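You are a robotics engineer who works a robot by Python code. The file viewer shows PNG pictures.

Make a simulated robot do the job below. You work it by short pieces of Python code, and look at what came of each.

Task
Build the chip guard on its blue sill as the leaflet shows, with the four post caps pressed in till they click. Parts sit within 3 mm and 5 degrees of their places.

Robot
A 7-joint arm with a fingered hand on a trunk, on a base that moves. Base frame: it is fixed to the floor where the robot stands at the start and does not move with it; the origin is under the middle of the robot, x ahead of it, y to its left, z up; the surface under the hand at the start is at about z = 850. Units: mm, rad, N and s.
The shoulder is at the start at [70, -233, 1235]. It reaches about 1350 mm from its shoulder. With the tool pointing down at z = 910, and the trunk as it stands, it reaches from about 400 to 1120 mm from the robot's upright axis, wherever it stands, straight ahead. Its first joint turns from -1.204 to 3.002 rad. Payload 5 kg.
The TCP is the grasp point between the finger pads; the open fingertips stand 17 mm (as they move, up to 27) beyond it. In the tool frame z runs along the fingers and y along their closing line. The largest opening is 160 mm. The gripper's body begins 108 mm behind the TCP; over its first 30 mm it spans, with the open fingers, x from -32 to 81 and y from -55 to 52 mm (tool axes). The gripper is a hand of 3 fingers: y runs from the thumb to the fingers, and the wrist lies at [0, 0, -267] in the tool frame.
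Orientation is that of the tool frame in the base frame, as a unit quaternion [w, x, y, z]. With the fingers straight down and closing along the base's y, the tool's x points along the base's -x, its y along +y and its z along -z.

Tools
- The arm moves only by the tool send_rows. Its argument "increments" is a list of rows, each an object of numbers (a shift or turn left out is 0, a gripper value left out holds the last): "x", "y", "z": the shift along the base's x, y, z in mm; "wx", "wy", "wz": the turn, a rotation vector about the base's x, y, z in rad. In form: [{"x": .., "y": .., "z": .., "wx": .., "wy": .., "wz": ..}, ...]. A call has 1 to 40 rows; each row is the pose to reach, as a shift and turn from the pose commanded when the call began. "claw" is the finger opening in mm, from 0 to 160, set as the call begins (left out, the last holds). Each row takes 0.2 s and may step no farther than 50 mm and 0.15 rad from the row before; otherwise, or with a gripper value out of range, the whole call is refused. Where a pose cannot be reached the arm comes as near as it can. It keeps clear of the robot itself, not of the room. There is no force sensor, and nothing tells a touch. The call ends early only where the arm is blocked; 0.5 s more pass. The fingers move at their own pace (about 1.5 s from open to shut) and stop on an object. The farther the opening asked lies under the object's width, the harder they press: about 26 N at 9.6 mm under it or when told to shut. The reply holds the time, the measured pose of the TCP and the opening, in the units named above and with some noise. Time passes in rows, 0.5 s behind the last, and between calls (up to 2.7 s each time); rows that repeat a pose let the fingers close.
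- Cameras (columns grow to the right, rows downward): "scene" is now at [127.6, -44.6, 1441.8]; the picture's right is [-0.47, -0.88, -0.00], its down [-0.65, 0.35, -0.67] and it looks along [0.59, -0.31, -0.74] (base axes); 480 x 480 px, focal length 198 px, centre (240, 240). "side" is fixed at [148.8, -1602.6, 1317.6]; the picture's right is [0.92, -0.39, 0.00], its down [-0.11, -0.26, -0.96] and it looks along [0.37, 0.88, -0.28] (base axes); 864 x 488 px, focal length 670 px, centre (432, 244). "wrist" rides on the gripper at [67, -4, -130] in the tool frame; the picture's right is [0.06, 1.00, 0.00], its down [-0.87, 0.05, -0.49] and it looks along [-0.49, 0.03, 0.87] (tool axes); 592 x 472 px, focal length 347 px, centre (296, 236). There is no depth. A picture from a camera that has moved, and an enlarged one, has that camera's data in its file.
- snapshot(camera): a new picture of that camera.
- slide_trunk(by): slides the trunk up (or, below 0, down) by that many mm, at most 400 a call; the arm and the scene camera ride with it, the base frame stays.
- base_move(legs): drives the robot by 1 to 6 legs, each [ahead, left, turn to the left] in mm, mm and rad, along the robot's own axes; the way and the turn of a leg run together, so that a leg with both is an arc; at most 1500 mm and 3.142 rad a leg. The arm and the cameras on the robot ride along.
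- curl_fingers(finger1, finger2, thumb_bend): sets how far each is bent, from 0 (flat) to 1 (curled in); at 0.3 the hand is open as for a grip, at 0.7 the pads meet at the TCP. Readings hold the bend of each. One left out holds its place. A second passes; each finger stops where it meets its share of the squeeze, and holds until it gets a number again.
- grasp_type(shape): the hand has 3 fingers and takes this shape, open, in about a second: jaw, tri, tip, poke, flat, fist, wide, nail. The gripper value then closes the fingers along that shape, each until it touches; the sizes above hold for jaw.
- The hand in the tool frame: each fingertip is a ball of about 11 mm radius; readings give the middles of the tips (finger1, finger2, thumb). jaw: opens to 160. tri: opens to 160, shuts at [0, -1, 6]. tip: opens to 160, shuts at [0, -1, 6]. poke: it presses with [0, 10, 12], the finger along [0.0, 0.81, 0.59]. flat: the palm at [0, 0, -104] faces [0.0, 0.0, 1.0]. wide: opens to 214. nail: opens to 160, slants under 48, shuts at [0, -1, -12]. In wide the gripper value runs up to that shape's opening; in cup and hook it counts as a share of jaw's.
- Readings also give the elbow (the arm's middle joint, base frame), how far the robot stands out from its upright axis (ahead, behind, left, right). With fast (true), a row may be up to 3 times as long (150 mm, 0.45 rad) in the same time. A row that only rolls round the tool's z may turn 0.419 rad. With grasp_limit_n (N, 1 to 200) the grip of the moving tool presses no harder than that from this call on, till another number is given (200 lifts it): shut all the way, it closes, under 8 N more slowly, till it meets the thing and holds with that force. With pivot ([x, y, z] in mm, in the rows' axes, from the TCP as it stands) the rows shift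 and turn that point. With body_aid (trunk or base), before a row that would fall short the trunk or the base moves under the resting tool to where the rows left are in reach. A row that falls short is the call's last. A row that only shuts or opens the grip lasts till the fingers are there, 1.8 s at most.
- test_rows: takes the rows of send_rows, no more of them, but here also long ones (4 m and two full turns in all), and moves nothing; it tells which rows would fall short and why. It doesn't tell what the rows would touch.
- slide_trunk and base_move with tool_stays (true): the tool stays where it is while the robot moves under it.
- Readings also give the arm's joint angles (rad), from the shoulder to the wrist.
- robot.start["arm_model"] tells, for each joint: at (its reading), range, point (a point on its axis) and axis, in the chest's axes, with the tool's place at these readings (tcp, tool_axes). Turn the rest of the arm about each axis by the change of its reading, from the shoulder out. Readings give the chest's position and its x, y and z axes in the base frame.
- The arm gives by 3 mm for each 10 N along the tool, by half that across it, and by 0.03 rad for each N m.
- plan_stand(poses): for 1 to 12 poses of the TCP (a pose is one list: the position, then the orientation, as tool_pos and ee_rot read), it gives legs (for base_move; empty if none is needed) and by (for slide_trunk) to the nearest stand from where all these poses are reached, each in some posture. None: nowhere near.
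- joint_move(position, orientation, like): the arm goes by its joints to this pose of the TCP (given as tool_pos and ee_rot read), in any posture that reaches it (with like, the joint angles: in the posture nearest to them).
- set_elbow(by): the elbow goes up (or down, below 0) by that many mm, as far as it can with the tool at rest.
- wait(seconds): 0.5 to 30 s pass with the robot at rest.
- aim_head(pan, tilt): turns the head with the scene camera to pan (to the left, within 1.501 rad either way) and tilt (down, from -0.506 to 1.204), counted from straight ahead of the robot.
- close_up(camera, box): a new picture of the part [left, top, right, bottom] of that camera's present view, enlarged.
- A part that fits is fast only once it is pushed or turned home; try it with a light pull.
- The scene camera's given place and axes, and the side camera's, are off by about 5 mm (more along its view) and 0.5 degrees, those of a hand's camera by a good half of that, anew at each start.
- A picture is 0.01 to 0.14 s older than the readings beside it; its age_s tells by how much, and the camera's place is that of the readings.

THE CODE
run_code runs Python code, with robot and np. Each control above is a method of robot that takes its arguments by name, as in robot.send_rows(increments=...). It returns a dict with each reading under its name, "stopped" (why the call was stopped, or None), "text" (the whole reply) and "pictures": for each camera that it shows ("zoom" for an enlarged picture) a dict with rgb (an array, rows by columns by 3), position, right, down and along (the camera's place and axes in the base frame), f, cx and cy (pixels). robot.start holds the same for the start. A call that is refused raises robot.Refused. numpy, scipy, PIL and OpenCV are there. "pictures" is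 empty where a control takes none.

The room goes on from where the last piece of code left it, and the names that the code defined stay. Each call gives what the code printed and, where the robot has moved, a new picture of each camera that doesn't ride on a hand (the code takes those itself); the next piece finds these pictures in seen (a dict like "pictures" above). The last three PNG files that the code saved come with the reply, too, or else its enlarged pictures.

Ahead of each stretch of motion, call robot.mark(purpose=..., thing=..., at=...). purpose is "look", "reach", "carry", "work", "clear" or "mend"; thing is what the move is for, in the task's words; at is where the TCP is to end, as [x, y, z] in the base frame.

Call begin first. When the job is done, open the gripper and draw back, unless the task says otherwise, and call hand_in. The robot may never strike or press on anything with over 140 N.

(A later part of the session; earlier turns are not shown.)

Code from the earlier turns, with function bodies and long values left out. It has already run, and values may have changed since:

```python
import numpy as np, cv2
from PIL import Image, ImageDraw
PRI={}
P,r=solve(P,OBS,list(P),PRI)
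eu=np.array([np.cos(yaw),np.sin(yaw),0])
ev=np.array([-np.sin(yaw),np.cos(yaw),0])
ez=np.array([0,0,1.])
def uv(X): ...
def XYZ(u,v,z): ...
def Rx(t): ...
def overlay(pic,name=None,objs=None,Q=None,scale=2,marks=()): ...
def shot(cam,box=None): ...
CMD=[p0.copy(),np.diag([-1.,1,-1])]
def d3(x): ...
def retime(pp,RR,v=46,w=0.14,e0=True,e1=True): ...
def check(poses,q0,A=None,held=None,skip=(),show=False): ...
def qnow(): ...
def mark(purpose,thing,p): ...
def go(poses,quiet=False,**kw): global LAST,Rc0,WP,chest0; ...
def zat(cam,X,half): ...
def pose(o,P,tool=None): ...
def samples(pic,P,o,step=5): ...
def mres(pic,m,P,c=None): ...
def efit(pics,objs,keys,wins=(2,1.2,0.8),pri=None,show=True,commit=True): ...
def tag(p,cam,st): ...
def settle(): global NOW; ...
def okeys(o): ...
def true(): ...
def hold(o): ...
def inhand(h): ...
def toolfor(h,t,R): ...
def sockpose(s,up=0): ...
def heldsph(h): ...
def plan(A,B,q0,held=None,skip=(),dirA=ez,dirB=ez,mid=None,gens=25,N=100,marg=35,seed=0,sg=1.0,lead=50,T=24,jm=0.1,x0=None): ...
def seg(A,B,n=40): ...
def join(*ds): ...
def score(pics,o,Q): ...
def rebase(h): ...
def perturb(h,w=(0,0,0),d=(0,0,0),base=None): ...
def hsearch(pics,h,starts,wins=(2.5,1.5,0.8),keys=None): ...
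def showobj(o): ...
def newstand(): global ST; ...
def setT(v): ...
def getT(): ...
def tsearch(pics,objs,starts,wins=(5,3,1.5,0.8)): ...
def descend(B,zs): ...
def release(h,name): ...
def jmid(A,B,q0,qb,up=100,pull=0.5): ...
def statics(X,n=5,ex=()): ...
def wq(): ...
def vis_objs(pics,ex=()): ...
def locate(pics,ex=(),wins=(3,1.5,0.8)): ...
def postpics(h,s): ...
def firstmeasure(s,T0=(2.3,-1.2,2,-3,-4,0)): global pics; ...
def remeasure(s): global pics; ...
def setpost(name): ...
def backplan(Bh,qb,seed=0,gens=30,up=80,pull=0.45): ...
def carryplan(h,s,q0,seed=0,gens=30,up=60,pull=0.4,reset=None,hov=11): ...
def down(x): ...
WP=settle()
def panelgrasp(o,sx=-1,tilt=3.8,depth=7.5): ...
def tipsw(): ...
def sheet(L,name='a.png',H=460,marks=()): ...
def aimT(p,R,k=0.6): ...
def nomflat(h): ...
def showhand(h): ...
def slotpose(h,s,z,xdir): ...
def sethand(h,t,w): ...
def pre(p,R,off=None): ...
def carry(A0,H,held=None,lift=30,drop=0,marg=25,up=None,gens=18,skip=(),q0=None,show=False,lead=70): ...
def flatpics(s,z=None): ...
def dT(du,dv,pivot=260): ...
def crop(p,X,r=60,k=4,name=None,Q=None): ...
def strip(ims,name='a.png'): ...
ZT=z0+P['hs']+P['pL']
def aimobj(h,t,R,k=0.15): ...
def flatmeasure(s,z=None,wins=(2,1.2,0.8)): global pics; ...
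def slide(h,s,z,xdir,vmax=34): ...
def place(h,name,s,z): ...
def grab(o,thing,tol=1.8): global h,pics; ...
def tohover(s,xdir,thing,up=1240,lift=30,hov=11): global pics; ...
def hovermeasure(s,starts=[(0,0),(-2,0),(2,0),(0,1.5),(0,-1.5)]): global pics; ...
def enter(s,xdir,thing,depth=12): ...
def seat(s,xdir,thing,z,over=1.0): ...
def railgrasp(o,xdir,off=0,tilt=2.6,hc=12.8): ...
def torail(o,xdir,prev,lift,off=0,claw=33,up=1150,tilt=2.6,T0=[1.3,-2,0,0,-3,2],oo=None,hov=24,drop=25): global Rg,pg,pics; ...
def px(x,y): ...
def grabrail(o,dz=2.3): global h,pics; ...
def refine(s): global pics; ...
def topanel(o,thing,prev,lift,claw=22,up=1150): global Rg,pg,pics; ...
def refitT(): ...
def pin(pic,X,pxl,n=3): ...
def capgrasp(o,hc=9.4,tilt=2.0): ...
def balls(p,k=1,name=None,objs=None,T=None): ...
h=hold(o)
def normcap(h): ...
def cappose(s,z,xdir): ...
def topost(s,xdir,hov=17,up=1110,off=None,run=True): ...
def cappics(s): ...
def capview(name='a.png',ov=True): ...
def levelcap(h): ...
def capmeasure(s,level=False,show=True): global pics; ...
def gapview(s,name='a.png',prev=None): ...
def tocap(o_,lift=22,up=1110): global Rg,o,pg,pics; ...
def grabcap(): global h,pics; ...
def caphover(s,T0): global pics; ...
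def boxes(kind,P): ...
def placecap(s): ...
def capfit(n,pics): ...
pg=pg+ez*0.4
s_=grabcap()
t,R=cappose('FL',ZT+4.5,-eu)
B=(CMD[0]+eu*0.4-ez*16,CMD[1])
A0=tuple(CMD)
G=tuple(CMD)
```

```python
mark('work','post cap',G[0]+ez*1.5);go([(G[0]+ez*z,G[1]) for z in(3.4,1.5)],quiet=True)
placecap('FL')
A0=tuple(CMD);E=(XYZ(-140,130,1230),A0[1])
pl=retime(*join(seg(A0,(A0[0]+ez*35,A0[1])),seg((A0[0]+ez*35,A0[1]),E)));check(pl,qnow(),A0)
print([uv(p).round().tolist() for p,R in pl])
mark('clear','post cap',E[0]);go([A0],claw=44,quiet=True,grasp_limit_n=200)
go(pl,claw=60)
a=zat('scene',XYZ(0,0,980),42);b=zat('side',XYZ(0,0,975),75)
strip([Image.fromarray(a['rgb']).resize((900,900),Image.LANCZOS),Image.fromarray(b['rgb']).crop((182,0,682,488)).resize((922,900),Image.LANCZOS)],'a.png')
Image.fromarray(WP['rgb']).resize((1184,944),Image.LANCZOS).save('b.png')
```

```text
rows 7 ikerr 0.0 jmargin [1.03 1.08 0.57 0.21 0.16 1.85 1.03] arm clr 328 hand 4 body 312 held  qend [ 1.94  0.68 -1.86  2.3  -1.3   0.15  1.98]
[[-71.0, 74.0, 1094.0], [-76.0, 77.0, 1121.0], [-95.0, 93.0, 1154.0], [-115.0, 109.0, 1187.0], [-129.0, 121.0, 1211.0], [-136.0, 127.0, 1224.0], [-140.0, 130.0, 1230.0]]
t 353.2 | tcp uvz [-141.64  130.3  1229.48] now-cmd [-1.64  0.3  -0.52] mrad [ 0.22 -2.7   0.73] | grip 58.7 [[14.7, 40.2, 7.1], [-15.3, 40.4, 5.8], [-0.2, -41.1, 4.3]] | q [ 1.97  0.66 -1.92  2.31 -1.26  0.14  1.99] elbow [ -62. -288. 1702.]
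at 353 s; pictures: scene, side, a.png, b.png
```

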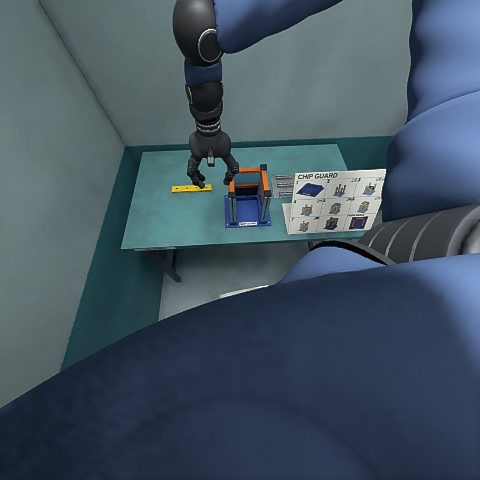

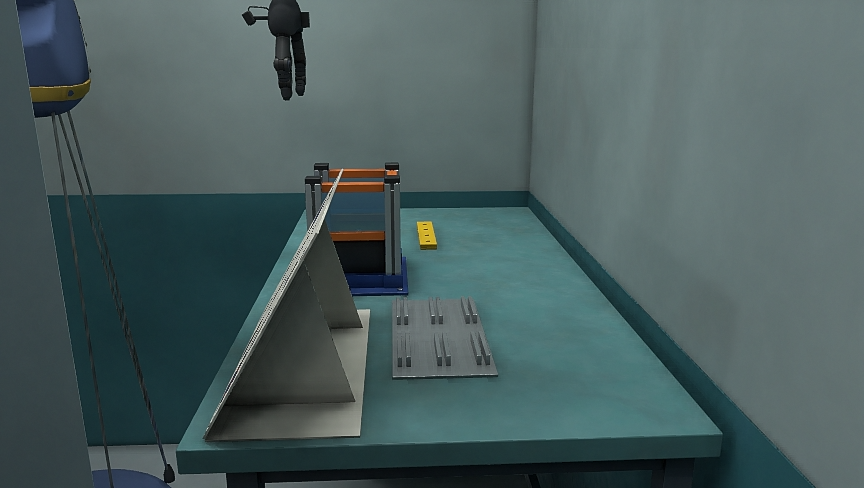

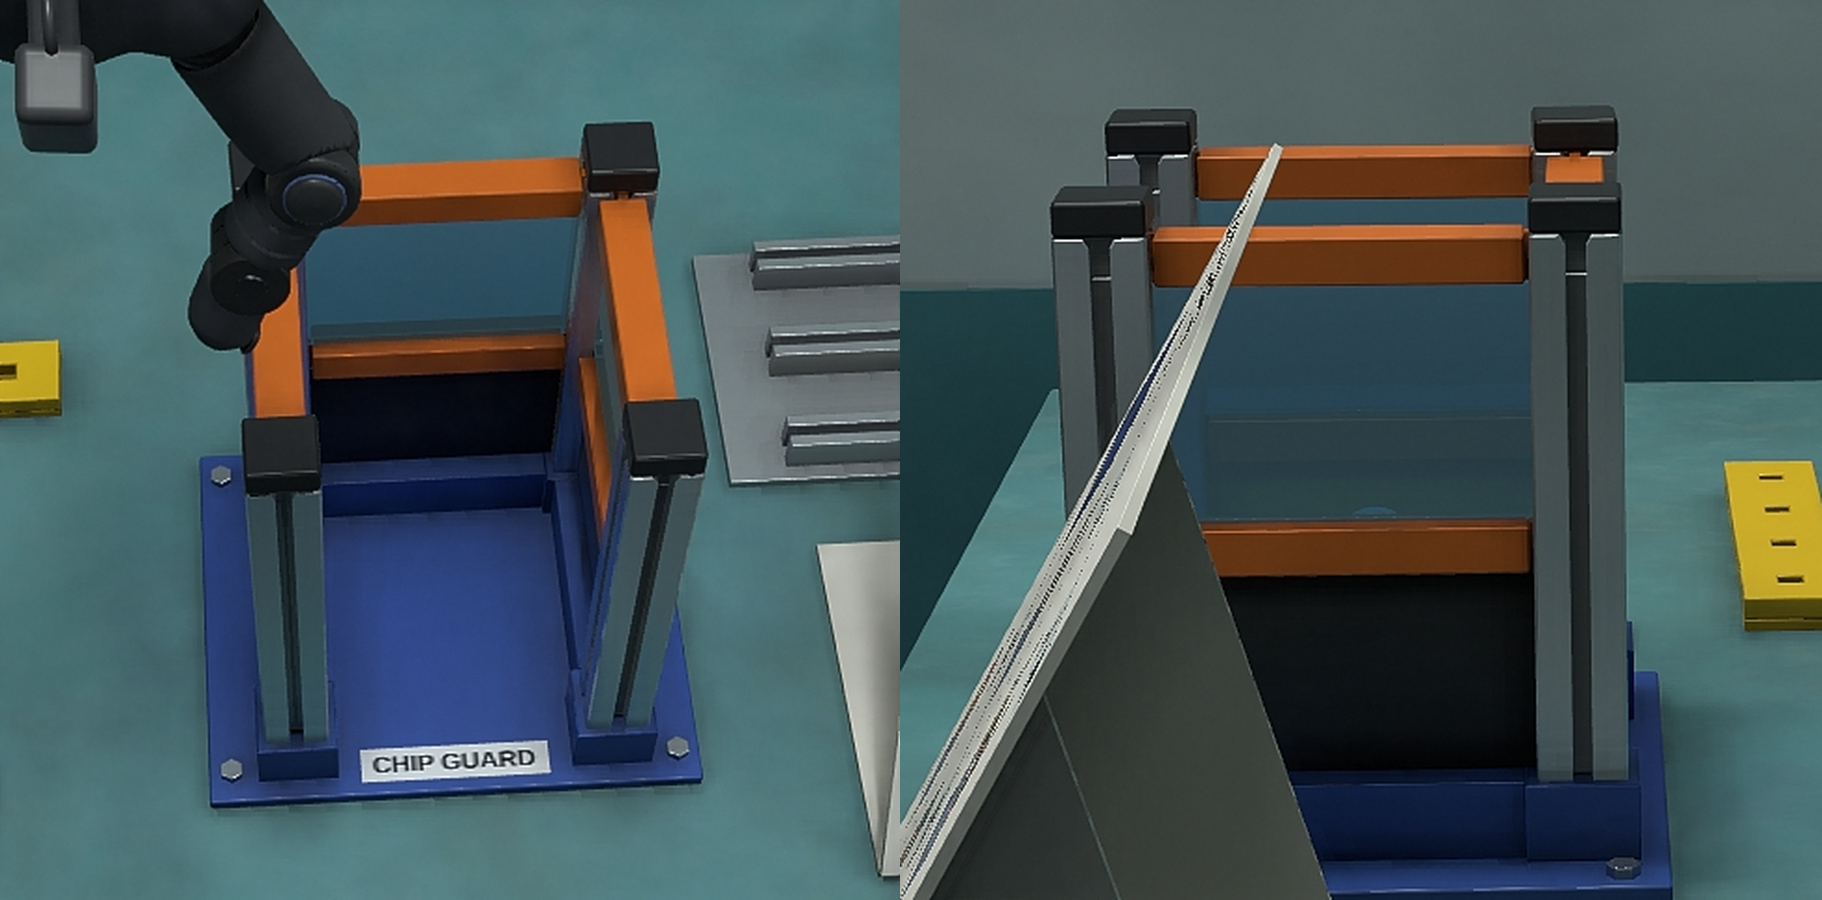

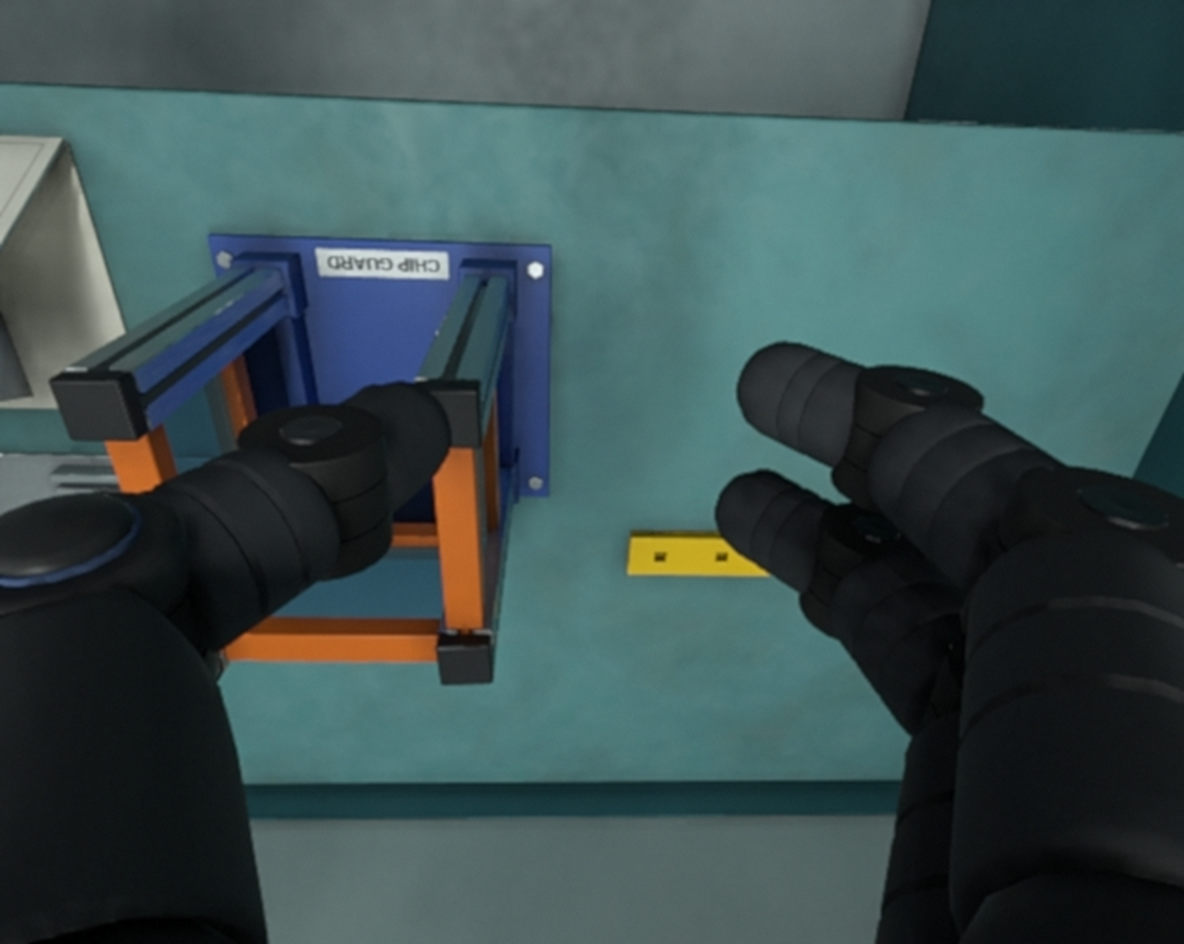

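```python
fp=[zat('side',XYZ(0,0,1050),45),zat('side',XYZ(0,0,960),45),zat('side',XYZ(0,0,900),45),zat('scene',XYZ(0,0,980),40),
    WP,shot('wrist',[0,100,296,336]),shot('wrist',[100,180,300,340]),shot('wrist',[10,110,210,270]),shot('wrist',[160,110,320,238])]
setT([1,0.3,-0.5,0,0,0]);wp_=[p for p in fp if p['cam']=='wrist'];L=vis_objs(wp_)
tsearch(wp_,L,[np.zeros(3),eu*2.5,-eu*2.5,ev*2.5,-ev*2.5]);locate(fp,wins=(1.5,0.8))
for n in['FL','FR','BL','BR','pB','pR','pL','mL','mB','mR','gL','gB','gR','tL','tB','tR','cFL','cFR','cBL','cBR']:
    try:
        for k in okeys(n): PRI[k]=(P[k],2.0)
        Q,M=efit(fp,[n],okeys(n),wins=(2,1.2,0.8),commit=False,show=False);t,R=pose(n,Q)
        print(n,uv(t).round(1),'tilt deg',np.degrees(d3(R[:,2])[:2]).round(1),'yaw',round((np.degrees(np.arctan2(R[:,0]@ev,R[:,0]@eu))+45)%90-45,1),'score',round(score(fp,n,Q),1),'n',sum(len(m['g']) for p,m in M))
    except Exception as e: print(n,'--',e)
strip([overlay(fp[0],scale=2.2)],'a.png');Image.fromarray(fp[0]['rgb']).resize((1900,1073),Image.LANCZOS).save('b.png')
strip([overlay(fp[3],scale=1.8),overlay(fp[6],scale=1.8)],'c.png')
```

```text
T scores [2.79 2.79 2.79 2.62 2.77] [-0.55  0.29 -0.18 -1.95  1.61  4.56]
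T [-0.61  0.31 -0.2  -2.1   1.59  4.89] ['S', 'tB', 'mL', 'tL', 'BL', 'FR', 'FL', 'cFR', 'cBL', 'cFL'] scores [2.74 3.84 2.71 1.77 2.03 3.21 2.79 3.19 2.48 3.15]
FL [-75.8  75.2 884.1] tilt deg [ 0.2 -0. ] yaw 1.1 score 3.2 n 1955
FR [-75.6 -74.8 884. ] tilt deg [ 0.2 -0.2] yaw -0.9 score 3.6 n 2092
BL [ 74.3  75.3 884.3] tilt deg [-0.1  0. ] yaw 1.6 score 2.8 n 832
BR [ 75.7 -74.9 884.1] tilt deg [-0.1 -0. ] yaw -1.2 score 4.0 n 1708
pB [ 75.5   0.  884.1] tilt deg [0.  0.1] yaw 0.1 score 5.8 n 26
pR [  0.3 -74.  884.3] tilt deg [-0.6  0.1] yaw -1.5 score 1.6 n 93
pL -- need at least one array to concatenate
mL [  0.4  75.7 954.1] tilt deg [-0.2 -1.8] yaw 0.2 score 4.2 n 275
mB [ 74.7   1.3 955. ] tilt deg [ 0.3 -0.3] yaw 0.2 score 4.9 n 117
mR [  1.2 -75.1 954.3] tilt deg [-0.1  0. ] yaw -0.1 score 4.6 n 380
gL [ -0.   75.2 969. ] tilt deg [-0.1 -0.1] yaw 0.1 score 4.1 n 52
gB [ 75.   -0.  970.3] tilt deg [ 0.  -0.5] yaw 0.4 score 3.7 n 57
gR [ -0.  -74.6 970.3] tilt deg [-0.1  0.2] yaw 0.3 score 3.1 n 170
tL [   0.2   74.8 1050.7] tilt deg [-0.1 -1.5] yaw 0.2 score 4.1 n 594
tB [  74.7    0.7 1051.1] tilt deg [-1.6 -0.1] yaw -0.1 score 3.7 n 342
tR [  -0.4  -74.4 1050.7] tilt deg [-0.1 -2.2] yaw -0.0 score 3.8 n 440
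cFL [ -74.9   75.3 1067.2] tilt deg [ 1.7 -0.5] yaw 0.4 score 3.4 n 351
cFR [ -75.   -75.3 1067.3] tilt deg [ 0.1 -1.4] yaw 0.7 score 3.3 n 403
cBL [  74.9   75.8 1067.4] tilt deg [ 0.1 -0.9] yaw 2.2 score 3.0 n 216
cBR [  75.2  -75.  1067.4] tilt deg [-0.2 -0.9] yaw -0.8 score 3.4 n 133
at 353 s; pictures: a.png, b.png, c.png
```

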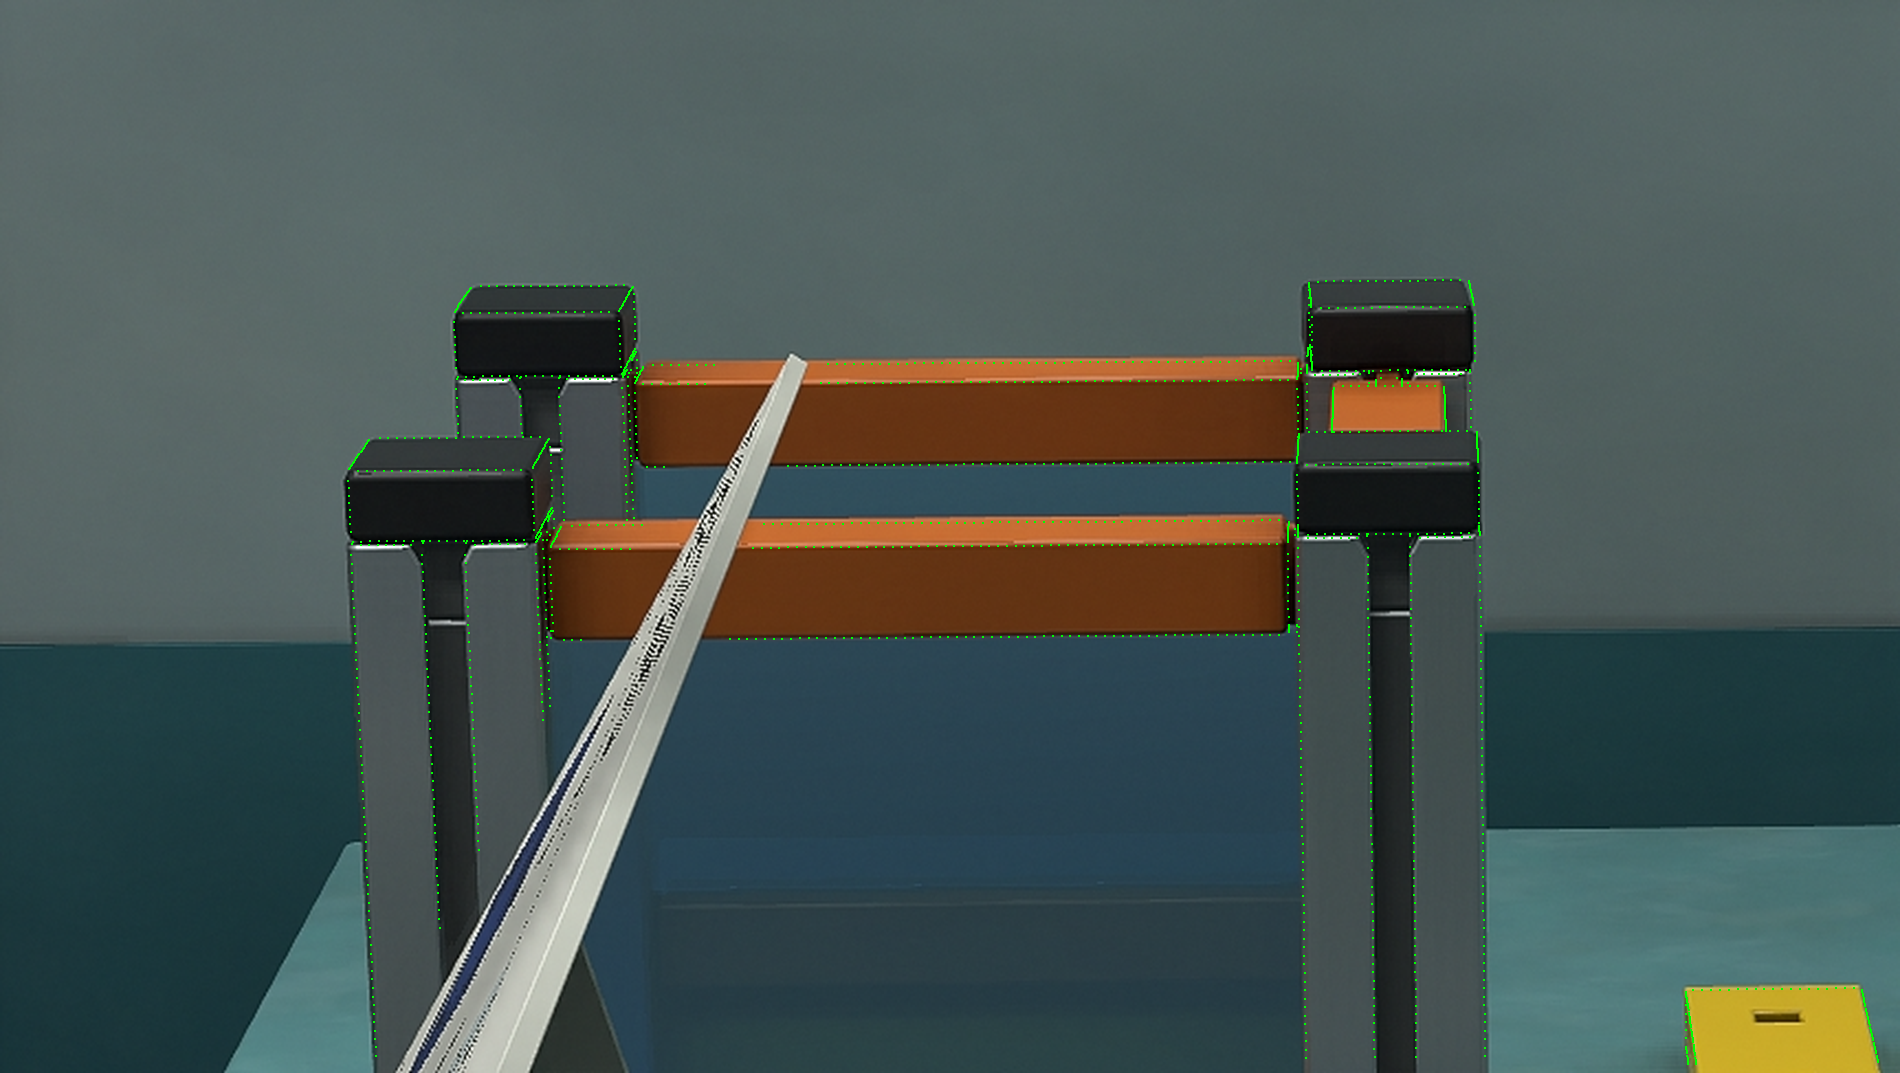

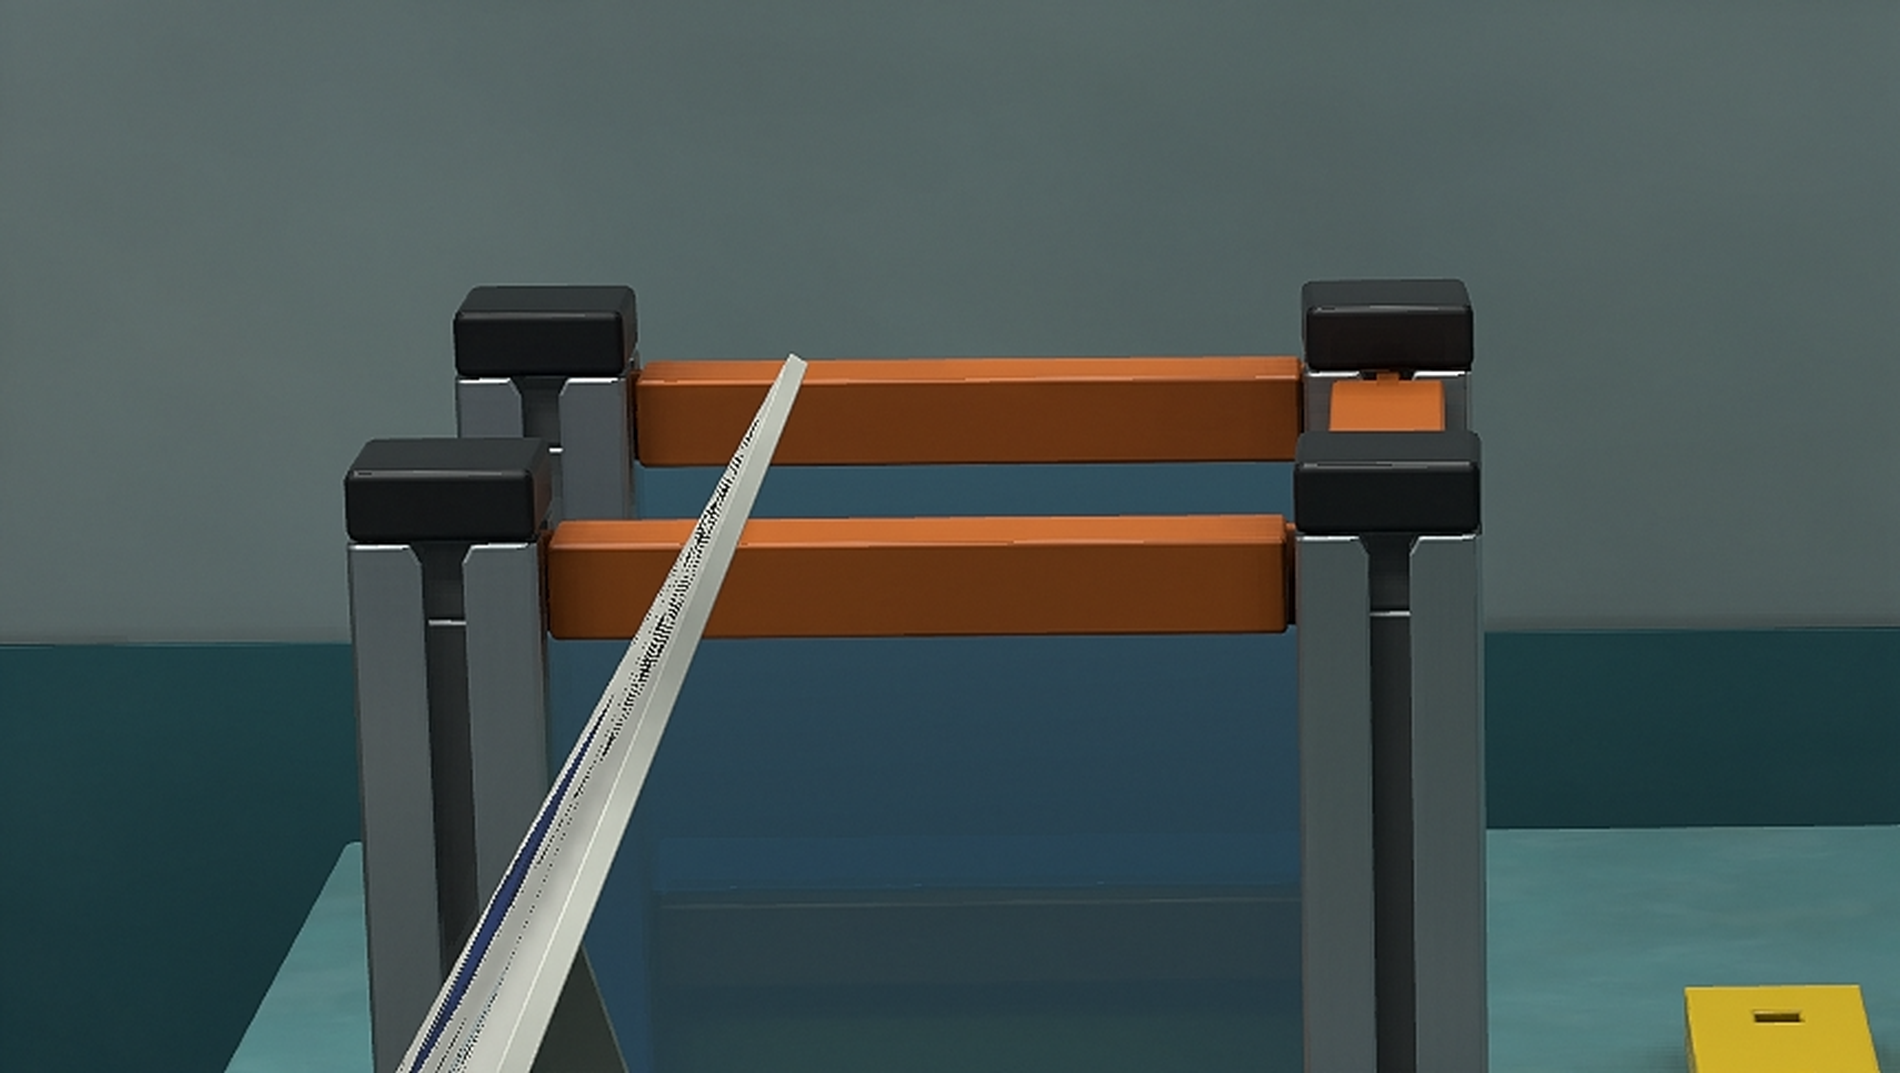

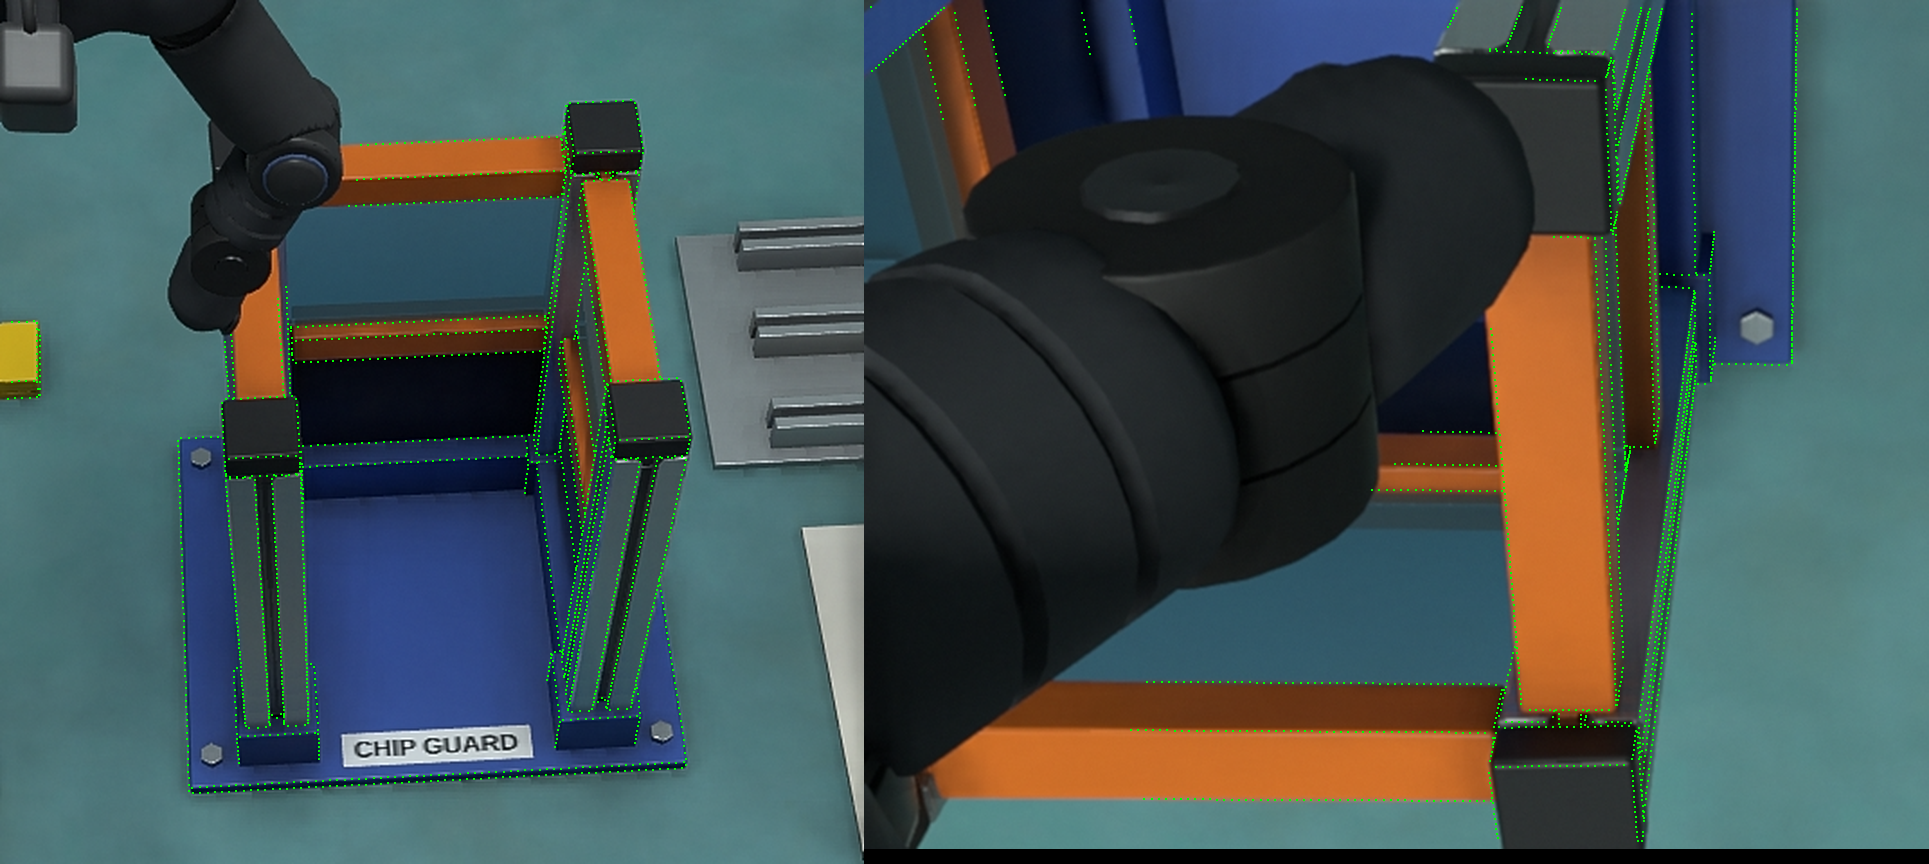

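Request:
hand_in()

```text
Handed in.
```

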